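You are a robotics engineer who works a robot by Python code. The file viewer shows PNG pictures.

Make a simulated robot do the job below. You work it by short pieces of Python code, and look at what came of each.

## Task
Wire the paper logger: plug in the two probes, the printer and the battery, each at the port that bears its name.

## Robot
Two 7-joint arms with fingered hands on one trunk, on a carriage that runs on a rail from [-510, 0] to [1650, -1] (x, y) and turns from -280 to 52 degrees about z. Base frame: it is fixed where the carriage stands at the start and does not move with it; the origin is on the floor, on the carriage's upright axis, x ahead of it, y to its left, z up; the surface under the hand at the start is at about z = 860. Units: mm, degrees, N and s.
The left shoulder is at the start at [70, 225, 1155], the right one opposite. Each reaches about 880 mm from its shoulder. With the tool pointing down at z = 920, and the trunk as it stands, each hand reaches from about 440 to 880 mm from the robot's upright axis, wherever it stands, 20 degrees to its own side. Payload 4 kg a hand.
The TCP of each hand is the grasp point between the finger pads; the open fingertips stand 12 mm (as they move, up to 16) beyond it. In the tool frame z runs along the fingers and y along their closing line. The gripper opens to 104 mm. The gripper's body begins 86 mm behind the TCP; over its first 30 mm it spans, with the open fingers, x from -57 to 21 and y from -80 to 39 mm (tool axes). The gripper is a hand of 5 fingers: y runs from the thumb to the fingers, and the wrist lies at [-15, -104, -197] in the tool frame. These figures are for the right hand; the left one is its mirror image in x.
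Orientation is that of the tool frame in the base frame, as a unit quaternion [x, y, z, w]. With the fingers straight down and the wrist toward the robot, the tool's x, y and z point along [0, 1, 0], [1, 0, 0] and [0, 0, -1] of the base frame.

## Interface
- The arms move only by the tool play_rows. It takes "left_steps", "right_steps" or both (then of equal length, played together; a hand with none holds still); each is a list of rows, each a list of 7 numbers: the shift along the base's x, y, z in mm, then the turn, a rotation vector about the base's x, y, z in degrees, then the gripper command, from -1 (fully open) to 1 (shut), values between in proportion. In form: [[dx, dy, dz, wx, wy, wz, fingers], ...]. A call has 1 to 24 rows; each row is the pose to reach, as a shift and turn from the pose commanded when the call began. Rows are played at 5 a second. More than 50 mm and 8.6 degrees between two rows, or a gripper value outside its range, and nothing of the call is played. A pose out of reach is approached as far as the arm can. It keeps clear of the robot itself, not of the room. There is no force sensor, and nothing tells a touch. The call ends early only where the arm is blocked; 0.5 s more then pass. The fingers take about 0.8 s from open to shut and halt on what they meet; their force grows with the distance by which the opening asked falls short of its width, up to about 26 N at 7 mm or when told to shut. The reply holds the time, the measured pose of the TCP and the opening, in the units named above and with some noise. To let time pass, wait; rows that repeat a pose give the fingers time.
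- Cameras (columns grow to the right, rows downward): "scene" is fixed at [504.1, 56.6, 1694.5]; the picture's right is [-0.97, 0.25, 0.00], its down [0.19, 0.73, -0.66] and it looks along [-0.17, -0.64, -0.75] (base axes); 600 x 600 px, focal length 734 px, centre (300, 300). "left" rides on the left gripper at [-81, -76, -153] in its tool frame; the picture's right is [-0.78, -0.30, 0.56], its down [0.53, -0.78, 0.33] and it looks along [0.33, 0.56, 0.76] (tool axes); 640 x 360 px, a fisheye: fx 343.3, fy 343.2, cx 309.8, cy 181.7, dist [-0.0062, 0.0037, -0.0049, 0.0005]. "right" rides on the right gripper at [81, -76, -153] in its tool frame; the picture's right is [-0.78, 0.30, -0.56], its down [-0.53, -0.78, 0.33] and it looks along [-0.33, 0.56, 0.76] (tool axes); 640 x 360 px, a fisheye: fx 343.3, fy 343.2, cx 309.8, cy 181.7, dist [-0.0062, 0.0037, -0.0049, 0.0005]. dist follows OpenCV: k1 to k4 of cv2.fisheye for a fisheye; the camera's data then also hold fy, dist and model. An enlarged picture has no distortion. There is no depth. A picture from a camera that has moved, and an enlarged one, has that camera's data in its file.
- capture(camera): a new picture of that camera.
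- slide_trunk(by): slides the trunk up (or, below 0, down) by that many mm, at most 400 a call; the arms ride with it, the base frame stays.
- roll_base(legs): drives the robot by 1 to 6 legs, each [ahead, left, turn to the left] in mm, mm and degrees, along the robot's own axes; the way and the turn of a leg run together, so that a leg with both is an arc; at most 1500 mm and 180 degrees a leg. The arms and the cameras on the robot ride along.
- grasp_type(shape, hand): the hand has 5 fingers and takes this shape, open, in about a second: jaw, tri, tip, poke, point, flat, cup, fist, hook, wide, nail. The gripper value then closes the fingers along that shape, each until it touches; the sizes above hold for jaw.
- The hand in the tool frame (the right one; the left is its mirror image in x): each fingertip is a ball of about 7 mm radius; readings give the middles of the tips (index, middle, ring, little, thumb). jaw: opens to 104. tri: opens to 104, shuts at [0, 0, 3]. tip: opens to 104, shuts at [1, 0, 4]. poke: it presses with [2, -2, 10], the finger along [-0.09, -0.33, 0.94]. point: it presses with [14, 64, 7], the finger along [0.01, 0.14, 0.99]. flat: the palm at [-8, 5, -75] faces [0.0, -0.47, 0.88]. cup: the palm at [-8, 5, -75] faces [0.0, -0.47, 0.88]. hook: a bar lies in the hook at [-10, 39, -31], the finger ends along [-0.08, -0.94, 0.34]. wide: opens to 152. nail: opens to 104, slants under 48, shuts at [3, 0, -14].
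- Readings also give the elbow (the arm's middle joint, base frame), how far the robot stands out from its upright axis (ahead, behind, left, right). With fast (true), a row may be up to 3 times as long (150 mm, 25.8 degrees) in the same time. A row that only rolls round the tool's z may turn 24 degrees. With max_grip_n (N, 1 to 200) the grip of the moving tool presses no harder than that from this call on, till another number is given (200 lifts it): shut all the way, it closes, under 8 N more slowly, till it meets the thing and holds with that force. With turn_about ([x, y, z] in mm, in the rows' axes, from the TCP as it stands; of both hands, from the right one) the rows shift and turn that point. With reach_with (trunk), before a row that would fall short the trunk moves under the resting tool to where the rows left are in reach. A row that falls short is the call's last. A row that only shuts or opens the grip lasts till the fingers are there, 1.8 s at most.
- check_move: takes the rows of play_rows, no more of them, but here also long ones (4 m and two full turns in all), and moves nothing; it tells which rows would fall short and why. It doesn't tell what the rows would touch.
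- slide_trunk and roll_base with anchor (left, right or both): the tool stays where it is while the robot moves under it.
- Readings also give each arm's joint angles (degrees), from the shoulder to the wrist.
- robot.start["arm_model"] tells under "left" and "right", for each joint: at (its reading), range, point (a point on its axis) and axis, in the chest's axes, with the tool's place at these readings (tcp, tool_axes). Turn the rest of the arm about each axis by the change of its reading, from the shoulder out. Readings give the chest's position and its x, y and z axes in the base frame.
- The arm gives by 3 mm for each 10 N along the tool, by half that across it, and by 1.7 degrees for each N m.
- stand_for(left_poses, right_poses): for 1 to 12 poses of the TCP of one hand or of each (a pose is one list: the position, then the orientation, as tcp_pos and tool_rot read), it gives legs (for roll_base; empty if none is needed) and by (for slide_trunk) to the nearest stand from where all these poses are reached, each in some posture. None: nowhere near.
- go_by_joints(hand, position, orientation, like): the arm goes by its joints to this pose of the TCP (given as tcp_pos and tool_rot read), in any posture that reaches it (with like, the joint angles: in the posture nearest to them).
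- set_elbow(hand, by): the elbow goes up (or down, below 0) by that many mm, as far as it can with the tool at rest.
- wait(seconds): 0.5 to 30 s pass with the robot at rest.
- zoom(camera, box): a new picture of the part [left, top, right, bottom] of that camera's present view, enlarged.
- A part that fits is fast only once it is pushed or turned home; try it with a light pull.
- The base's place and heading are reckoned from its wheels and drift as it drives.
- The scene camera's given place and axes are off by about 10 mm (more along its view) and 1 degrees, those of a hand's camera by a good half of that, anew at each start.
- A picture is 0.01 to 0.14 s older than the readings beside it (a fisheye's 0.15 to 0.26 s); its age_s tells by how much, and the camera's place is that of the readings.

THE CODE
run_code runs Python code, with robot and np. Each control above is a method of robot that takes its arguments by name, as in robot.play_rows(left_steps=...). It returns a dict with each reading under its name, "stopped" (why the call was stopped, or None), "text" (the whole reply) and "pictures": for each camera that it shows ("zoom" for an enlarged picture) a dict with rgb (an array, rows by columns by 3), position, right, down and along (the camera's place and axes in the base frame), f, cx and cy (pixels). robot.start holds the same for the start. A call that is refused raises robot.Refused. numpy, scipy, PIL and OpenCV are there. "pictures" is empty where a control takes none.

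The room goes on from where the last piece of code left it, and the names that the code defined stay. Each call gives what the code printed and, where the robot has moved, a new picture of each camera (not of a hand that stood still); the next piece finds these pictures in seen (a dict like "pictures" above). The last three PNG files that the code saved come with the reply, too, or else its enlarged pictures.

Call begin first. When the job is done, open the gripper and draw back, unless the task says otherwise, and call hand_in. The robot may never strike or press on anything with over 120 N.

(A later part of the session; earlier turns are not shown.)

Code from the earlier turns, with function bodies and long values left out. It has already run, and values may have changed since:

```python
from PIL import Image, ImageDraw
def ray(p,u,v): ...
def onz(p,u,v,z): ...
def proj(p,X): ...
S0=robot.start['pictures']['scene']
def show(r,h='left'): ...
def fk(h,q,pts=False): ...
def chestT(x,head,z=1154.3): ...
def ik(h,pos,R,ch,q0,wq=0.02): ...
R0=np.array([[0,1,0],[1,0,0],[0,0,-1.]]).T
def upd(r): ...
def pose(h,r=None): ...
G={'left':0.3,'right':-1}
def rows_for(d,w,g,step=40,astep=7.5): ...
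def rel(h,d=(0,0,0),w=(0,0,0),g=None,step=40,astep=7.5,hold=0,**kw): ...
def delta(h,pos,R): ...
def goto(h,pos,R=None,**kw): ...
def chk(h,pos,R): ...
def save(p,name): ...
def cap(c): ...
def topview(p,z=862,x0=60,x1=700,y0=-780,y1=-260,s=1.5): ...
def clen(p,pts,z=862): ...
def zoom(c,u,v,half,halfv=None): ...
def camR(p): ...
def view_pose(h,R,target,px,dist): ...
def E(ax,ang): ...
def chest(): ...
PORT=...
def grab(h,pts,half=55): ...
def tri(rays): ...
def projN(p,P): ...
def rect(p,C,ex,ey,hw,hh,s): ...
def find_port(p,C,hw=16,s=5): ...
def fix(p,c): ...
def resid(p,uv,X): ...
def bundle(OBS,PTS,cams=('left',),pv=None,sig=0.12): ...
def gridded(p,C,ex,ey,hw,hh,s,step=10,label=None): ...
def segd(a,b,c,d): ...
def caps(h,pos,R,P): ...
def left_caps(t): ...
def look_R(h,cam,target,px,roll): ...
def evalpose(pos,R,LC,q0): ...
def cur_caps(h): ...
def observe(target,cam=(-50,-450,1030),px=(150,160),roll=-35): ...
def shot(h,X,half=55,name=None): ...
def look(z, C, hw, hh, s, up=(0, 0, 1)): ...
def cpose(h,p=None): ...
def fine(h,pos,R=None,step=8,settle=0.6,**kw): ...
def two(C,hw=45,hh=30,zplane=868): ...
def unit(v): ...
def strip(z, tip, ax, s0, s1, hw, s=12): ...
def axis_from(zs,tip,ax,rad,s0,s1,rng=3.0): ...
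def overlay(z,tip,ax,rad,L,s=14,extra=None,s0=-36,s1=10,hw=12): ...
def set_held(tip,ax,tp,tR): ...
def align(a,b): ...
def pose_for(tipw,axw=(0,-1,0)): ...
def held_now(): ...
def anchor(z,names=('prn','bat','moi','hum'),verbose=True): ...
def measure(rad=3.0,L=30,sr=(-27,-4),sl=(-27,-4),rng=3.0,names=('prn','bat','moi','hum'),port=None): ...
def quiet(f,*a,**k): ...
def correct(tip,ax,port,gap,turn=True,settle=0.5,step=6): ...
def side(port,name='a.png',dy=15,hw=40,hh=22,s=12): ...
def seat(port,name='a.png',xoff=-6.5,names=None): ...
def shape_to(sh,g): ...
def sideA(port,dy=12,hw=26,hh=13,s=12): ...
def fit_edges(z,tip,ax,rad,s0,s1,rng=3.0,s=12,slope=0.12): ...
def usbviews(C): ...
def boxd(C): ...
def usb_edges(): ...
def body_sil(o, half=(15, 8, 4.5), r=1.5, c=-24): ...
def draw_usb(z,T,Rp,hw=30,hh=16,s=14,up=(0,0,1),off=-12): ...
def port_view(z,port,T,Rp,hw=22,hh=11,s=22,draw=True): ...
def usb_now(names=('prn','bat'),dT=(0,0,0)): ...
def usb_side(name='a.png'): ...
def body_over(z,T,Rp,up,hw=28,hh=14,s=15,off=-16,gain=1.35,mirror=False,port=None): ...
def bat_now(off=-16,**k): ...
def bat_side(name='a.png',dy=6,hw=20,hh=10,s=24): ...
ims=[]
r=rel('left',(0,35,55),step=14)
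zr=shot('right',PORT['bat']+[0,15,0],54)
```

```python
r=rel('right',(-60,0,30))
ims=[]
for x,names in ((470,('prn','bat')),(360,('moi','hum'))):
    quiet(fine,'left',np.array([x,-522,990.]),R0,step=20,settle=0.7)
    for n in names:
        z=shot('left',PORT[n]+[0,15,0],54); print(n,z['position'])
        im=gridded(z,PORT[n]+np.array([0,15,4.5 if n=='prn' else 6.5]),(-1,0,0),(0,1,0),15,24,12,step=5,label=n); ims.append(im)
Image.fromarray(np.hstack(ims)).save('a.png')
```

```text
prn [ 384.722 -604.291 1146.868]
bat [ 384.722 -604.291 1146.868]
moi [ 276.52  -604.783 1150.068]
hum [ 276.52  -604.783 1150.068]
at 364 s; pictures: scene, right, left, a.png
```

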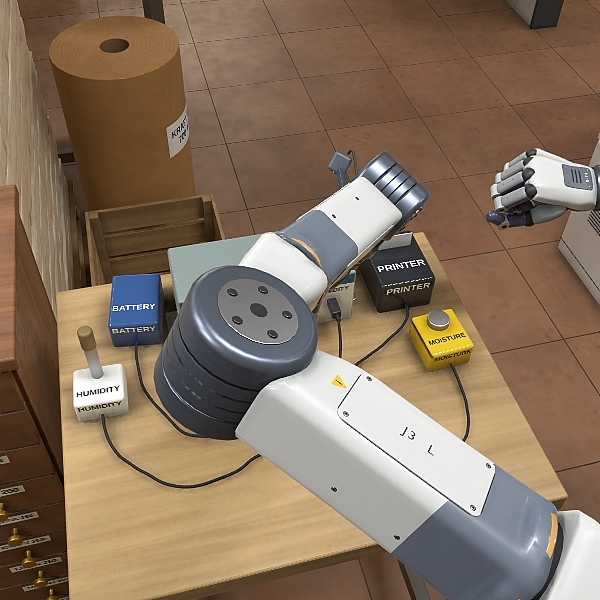

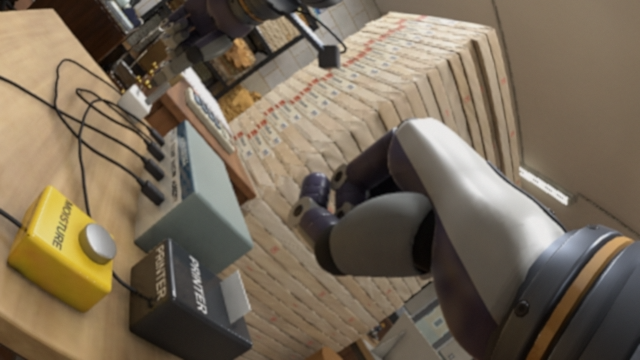

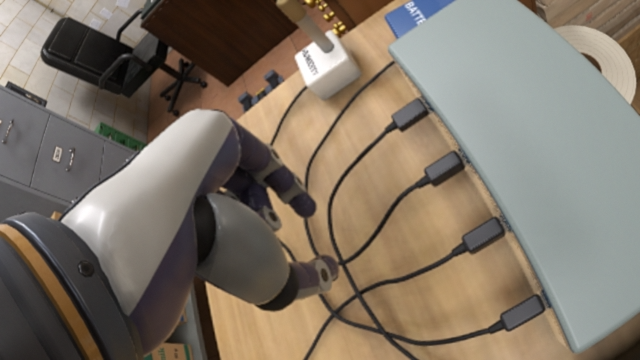

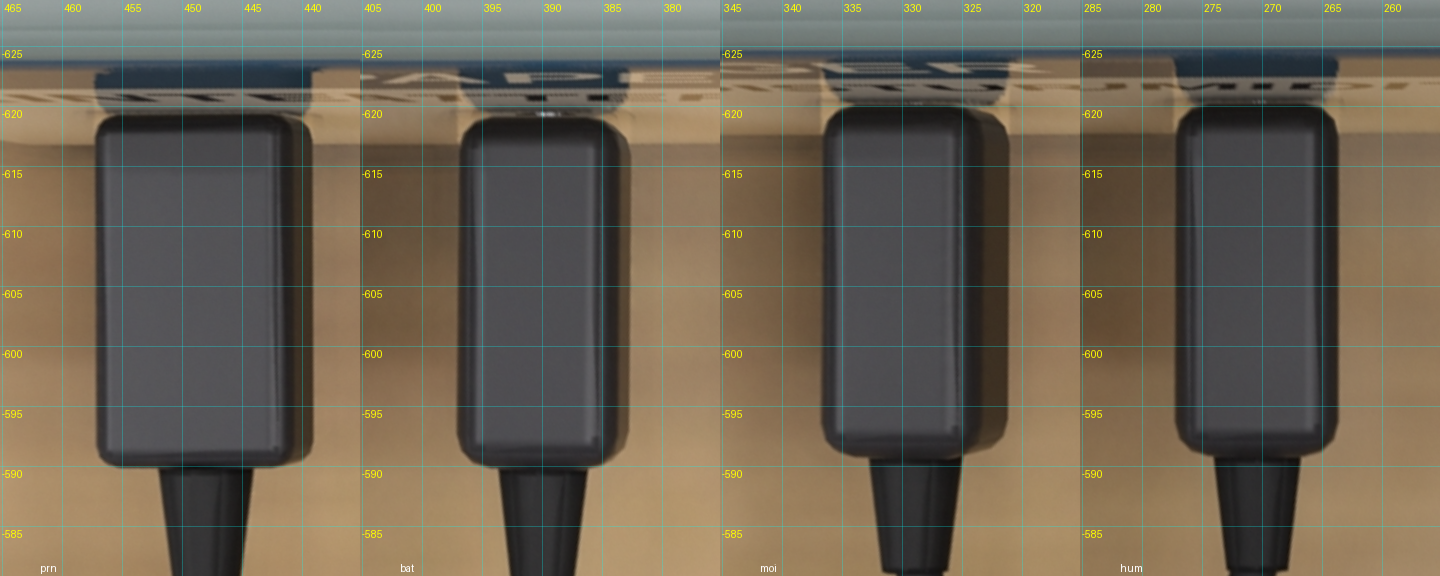

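```python
def tug(n,press=False):
    P=PORT[n]; g0=0.45 if n=='prn' else 0.5
    quiet(fine,'left',np.array([P[0],-575,975.]),R0,step=20,settle=0,g=g0)
    quiet(fine,'left',np.array([P[0],-601,937.]),R0,step=12,settle=0.5)
    fine('left',np.array([P[0],-601,913.8]),R0,step=7,settle=0.5)
    if press:
        r=rel('left',g=1,hold=1,max_grip_n=200)
        r=rel('left',(0,-11,0),step=3,hold=1); print('press',r['stopped'],cpose('left')[0],r['left_fingertips'][4])
        r=rel('left',(0,9,0),step=3); r=rel('left',g=g0,hold=1)
        fine('left',np.array([P[0],-601,913.8]),R0,step=7,settle=0.5)
    r=rel('left',g=1,hold=2,max_grip_n=2); a=cpose('left')[0]; o=r['left_opening']
    r=rel('left',(0,6,0),step=2,hold=1); print(n,'pull: opening',o,'hand moved',cpose('left')[0]-a,r['stopped'])
    r=rel('left',g=g0,hold=1); r=rel('left',(0,3,18),step=6,max_grip_n=200); r=rel('left',(0,20,42),step=14)
tug('bat',press=True)
for n in ('prn','moi','hum'): tug(n)
ims=[]
for x,names in ((360,('moi','hum')),(470,('prn','bat'))):
    quiet(fine,'left',np.array([x,-522,990.]),R0,step=20,settle=0.7)
    for n in names:
        z=shot('left',PORT[n]+[0,15,0],54)
        ims.append(gridded(z,PORT[n]+np.array([0,15,4.5 if n=='prn' else 6.5]),(-1,0,0),(0,1,0),15,24,12,step=5,label=n))
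Image.fromarray(np.hstack(ims[2:]+ims[:2])).save('a.png')
```

```text
at [ 389.991 -599.87   914.221] err [-0.209  1.13   0.421] [0.011 0.184 0.185] open 28.5
press None [ 389.041 -604.031  912.762] [3.1, -10.1, 2.2]
at [ 389.537 -600.078  914.359] err [-0.663  0.922  0.559] [-0.125 -0.215 -0.301] open 25.7
bat pull: opening 12.8 hand moved [1.136 6.41  0.52 ] None
at [ 453.004 -601.153  913.14 ] err [ 2.804 -0.153 -0.66 ] [ 0.149  0.166 -0.001] open 28.3
prn pull: opening 14.9 hand moved [-0.623  4.91   1.286] None
at [ 330.698 -601.013  916.277] err [ 0.498 -0.013  2.477] [ 0.047  0.028 -0.445] open 25.3
moi pull: opening 10.0 hand moved [ 0.353  6.184 -0.943] None
at [ 270.221 -600.788  914.021] err [0.021 0.212 0.221] [0.022 0.119 0.074] open 25.8
hum pull: opening 10.1 hand moved [-0.617  4.352 -0.345] None
at 420 s; pictures: scene, left, a.png
```

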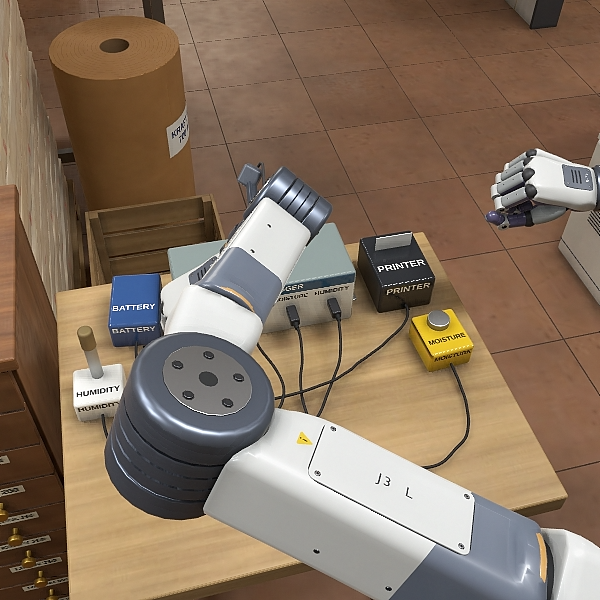

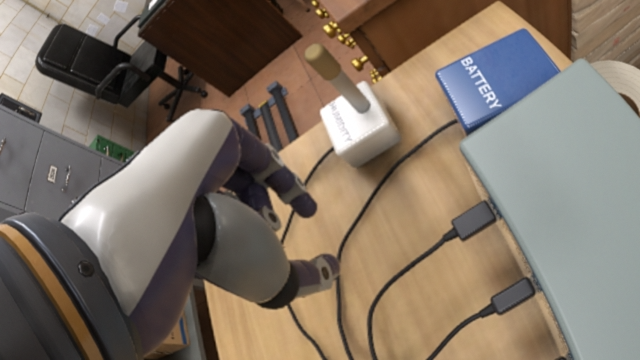

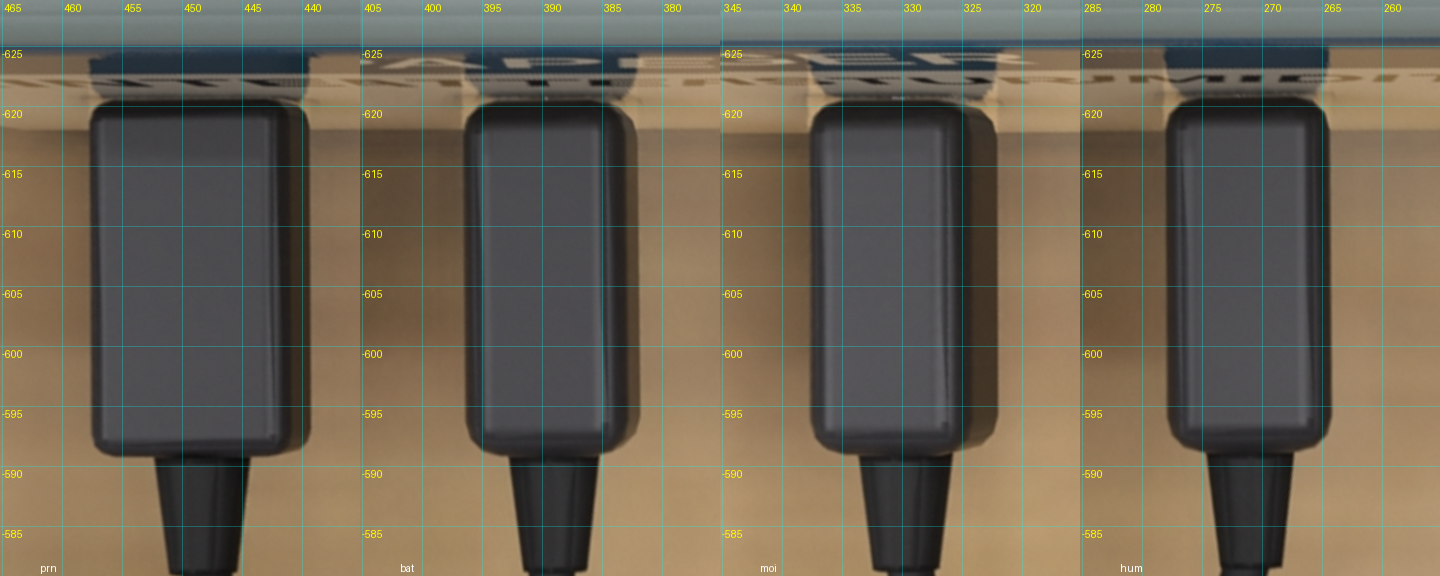

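```python
r=rel('right',(-200,30,80)); show(r,'right')
r=rel('left',(0,40,90),step=25)
r=goto('left',(200,-450,1140),E('z',-60)@R0,step=30); show(r)
upd(robot.grasp_type(shape='jaw',hand='left')); upd(robot.grasp_type(shape='jaw',hand='right'))
r=upd(robot.play_rows(left_steps=[[0,0,0,0,0,0,-1]]*2,right_steps=[[0,0,0,0,0,0,-1]]*2)); G['left']=-1
r=upd(robot.wait(seconds=3)); print(r['left_opening'],r['right_opening'])
z=robot.zoom(camera='scene',box=[60,200,490,520])
s=cap('scene')
Image.fromarray(np.hstack([S0['rgb'],s['rgb']]).astype(np.uint8)).save('a.png')
save(z['pictures']['zoom'],'b.png')
```

```text
t 421.5 stop None right [-139.5, -580.1, 1116.9] [0.681, 0.594, 0.133, 0.407] open 0.0 q [122.0, 68.7, -128.0, 102.4, 14.9, 37.8, 61.8] elbow [-515.0, -249.8, 1223.3]
t 425.3 stop None left [200.3, -449.6, 1140.3] [0.966, 0.26, -0.001, 0.0] open 25.4 q [134.0, 40.0, -105.2, 121.2, -90.9, 92.5, -80.1] elbow [452.8, -222.7, 1346.1]
104.1 101.7
at 431 s; pictures: scene, right, left, a.png, b.png
```

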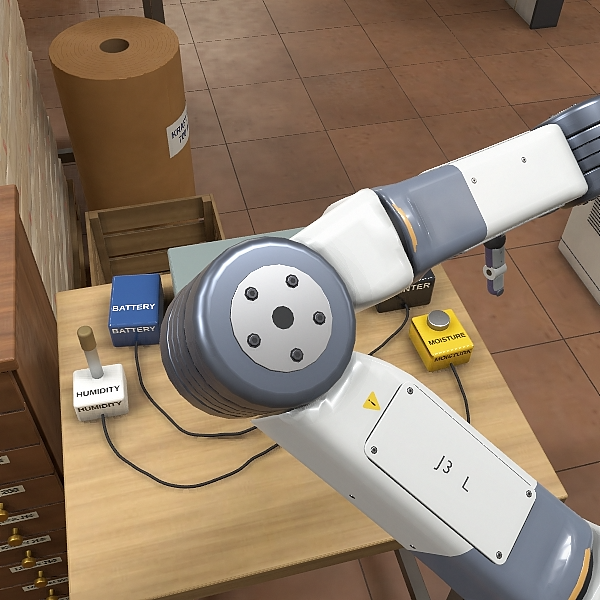

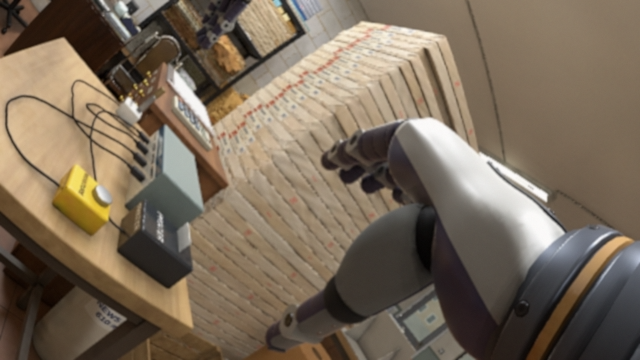

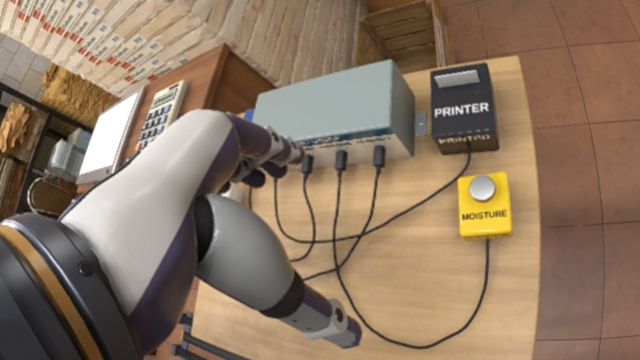

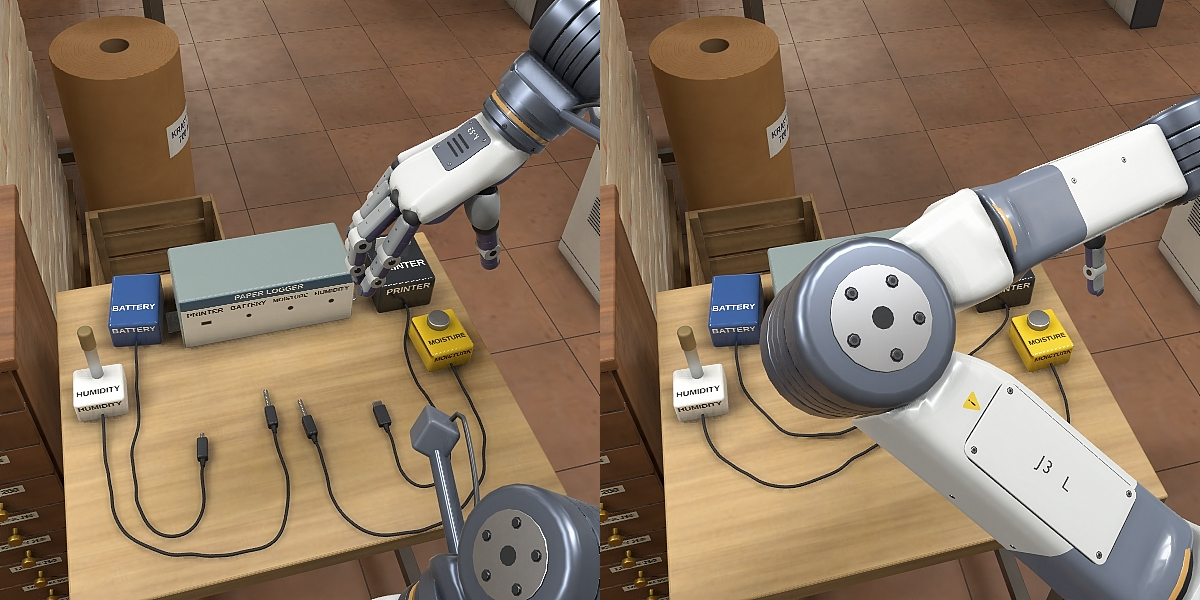

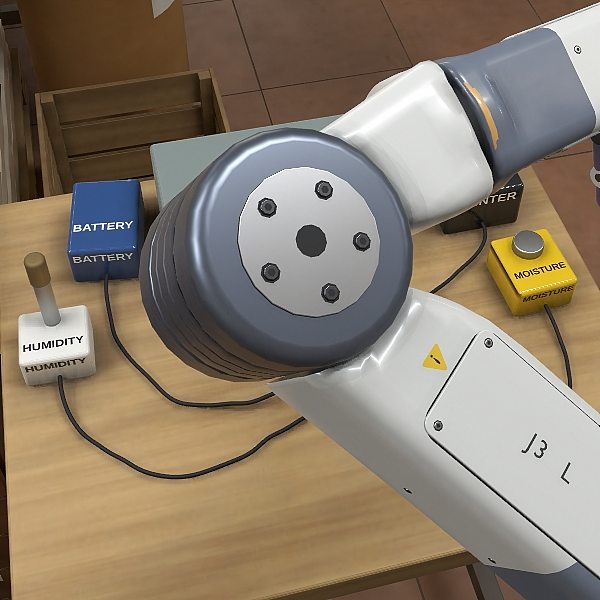

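```python
r=upd(robot.roll_base(legs=[[0,0,-25]])); print(r['stopped'],r['robot x, y, heading'],r['left_tcp_pos'],r['right_tcp_pos'])
z=robot.zoom(camera='scene',box=[60,200,490,520]); z=robot.zoom(camera='scene',box=[175,260,365,380])
```

```text
None [6.8, 3.6, -109.2] [-9.8, -493.3, 1139.9] [-372.8, -464.5, 1116.6]
at 433 s; pictures: scene, right, left, 1239_zoom.png, 1240_zoom.png
```

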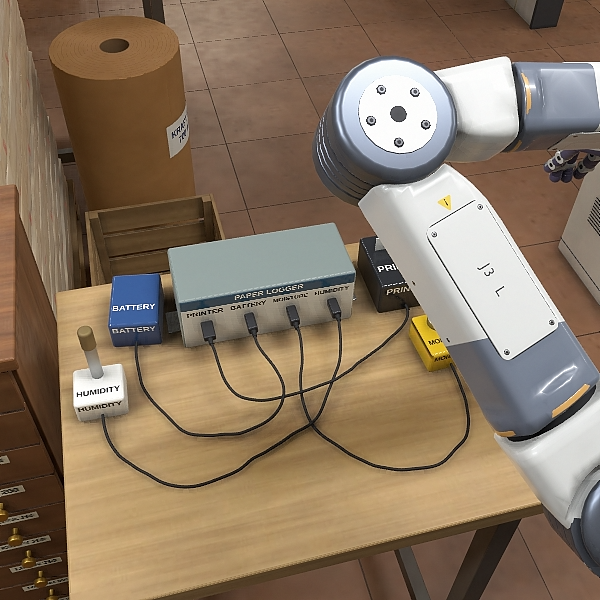

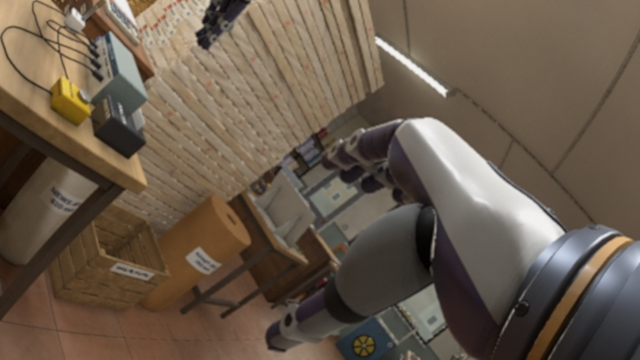

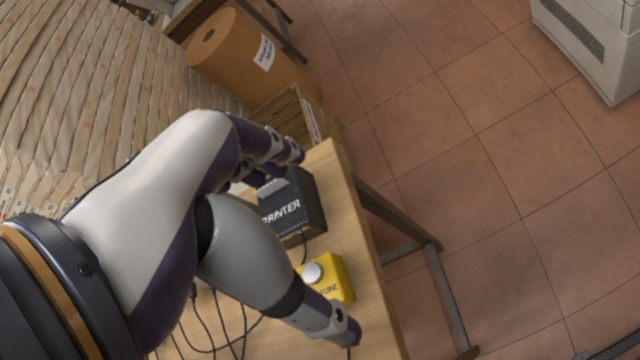

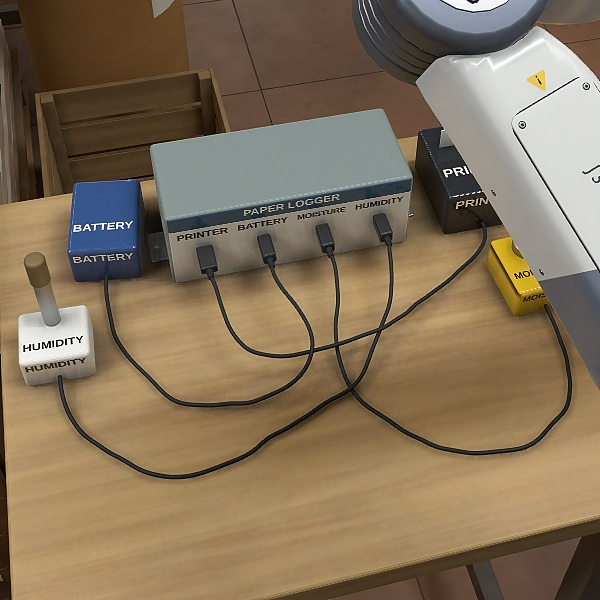

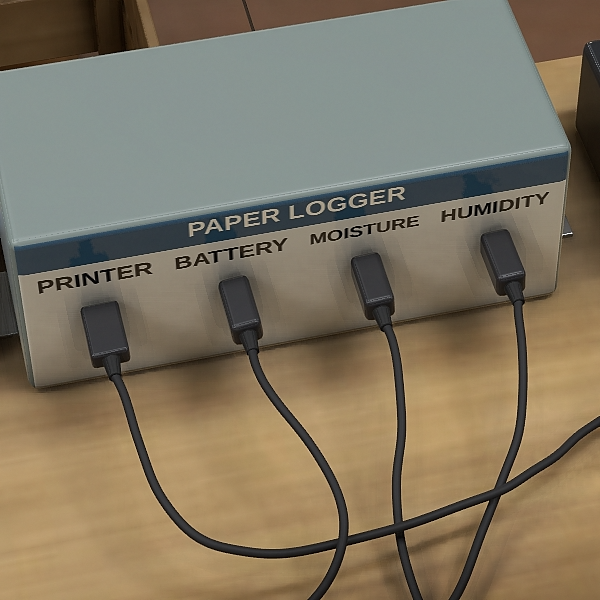

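Request:
hand_in()

```text
Handed in.
```

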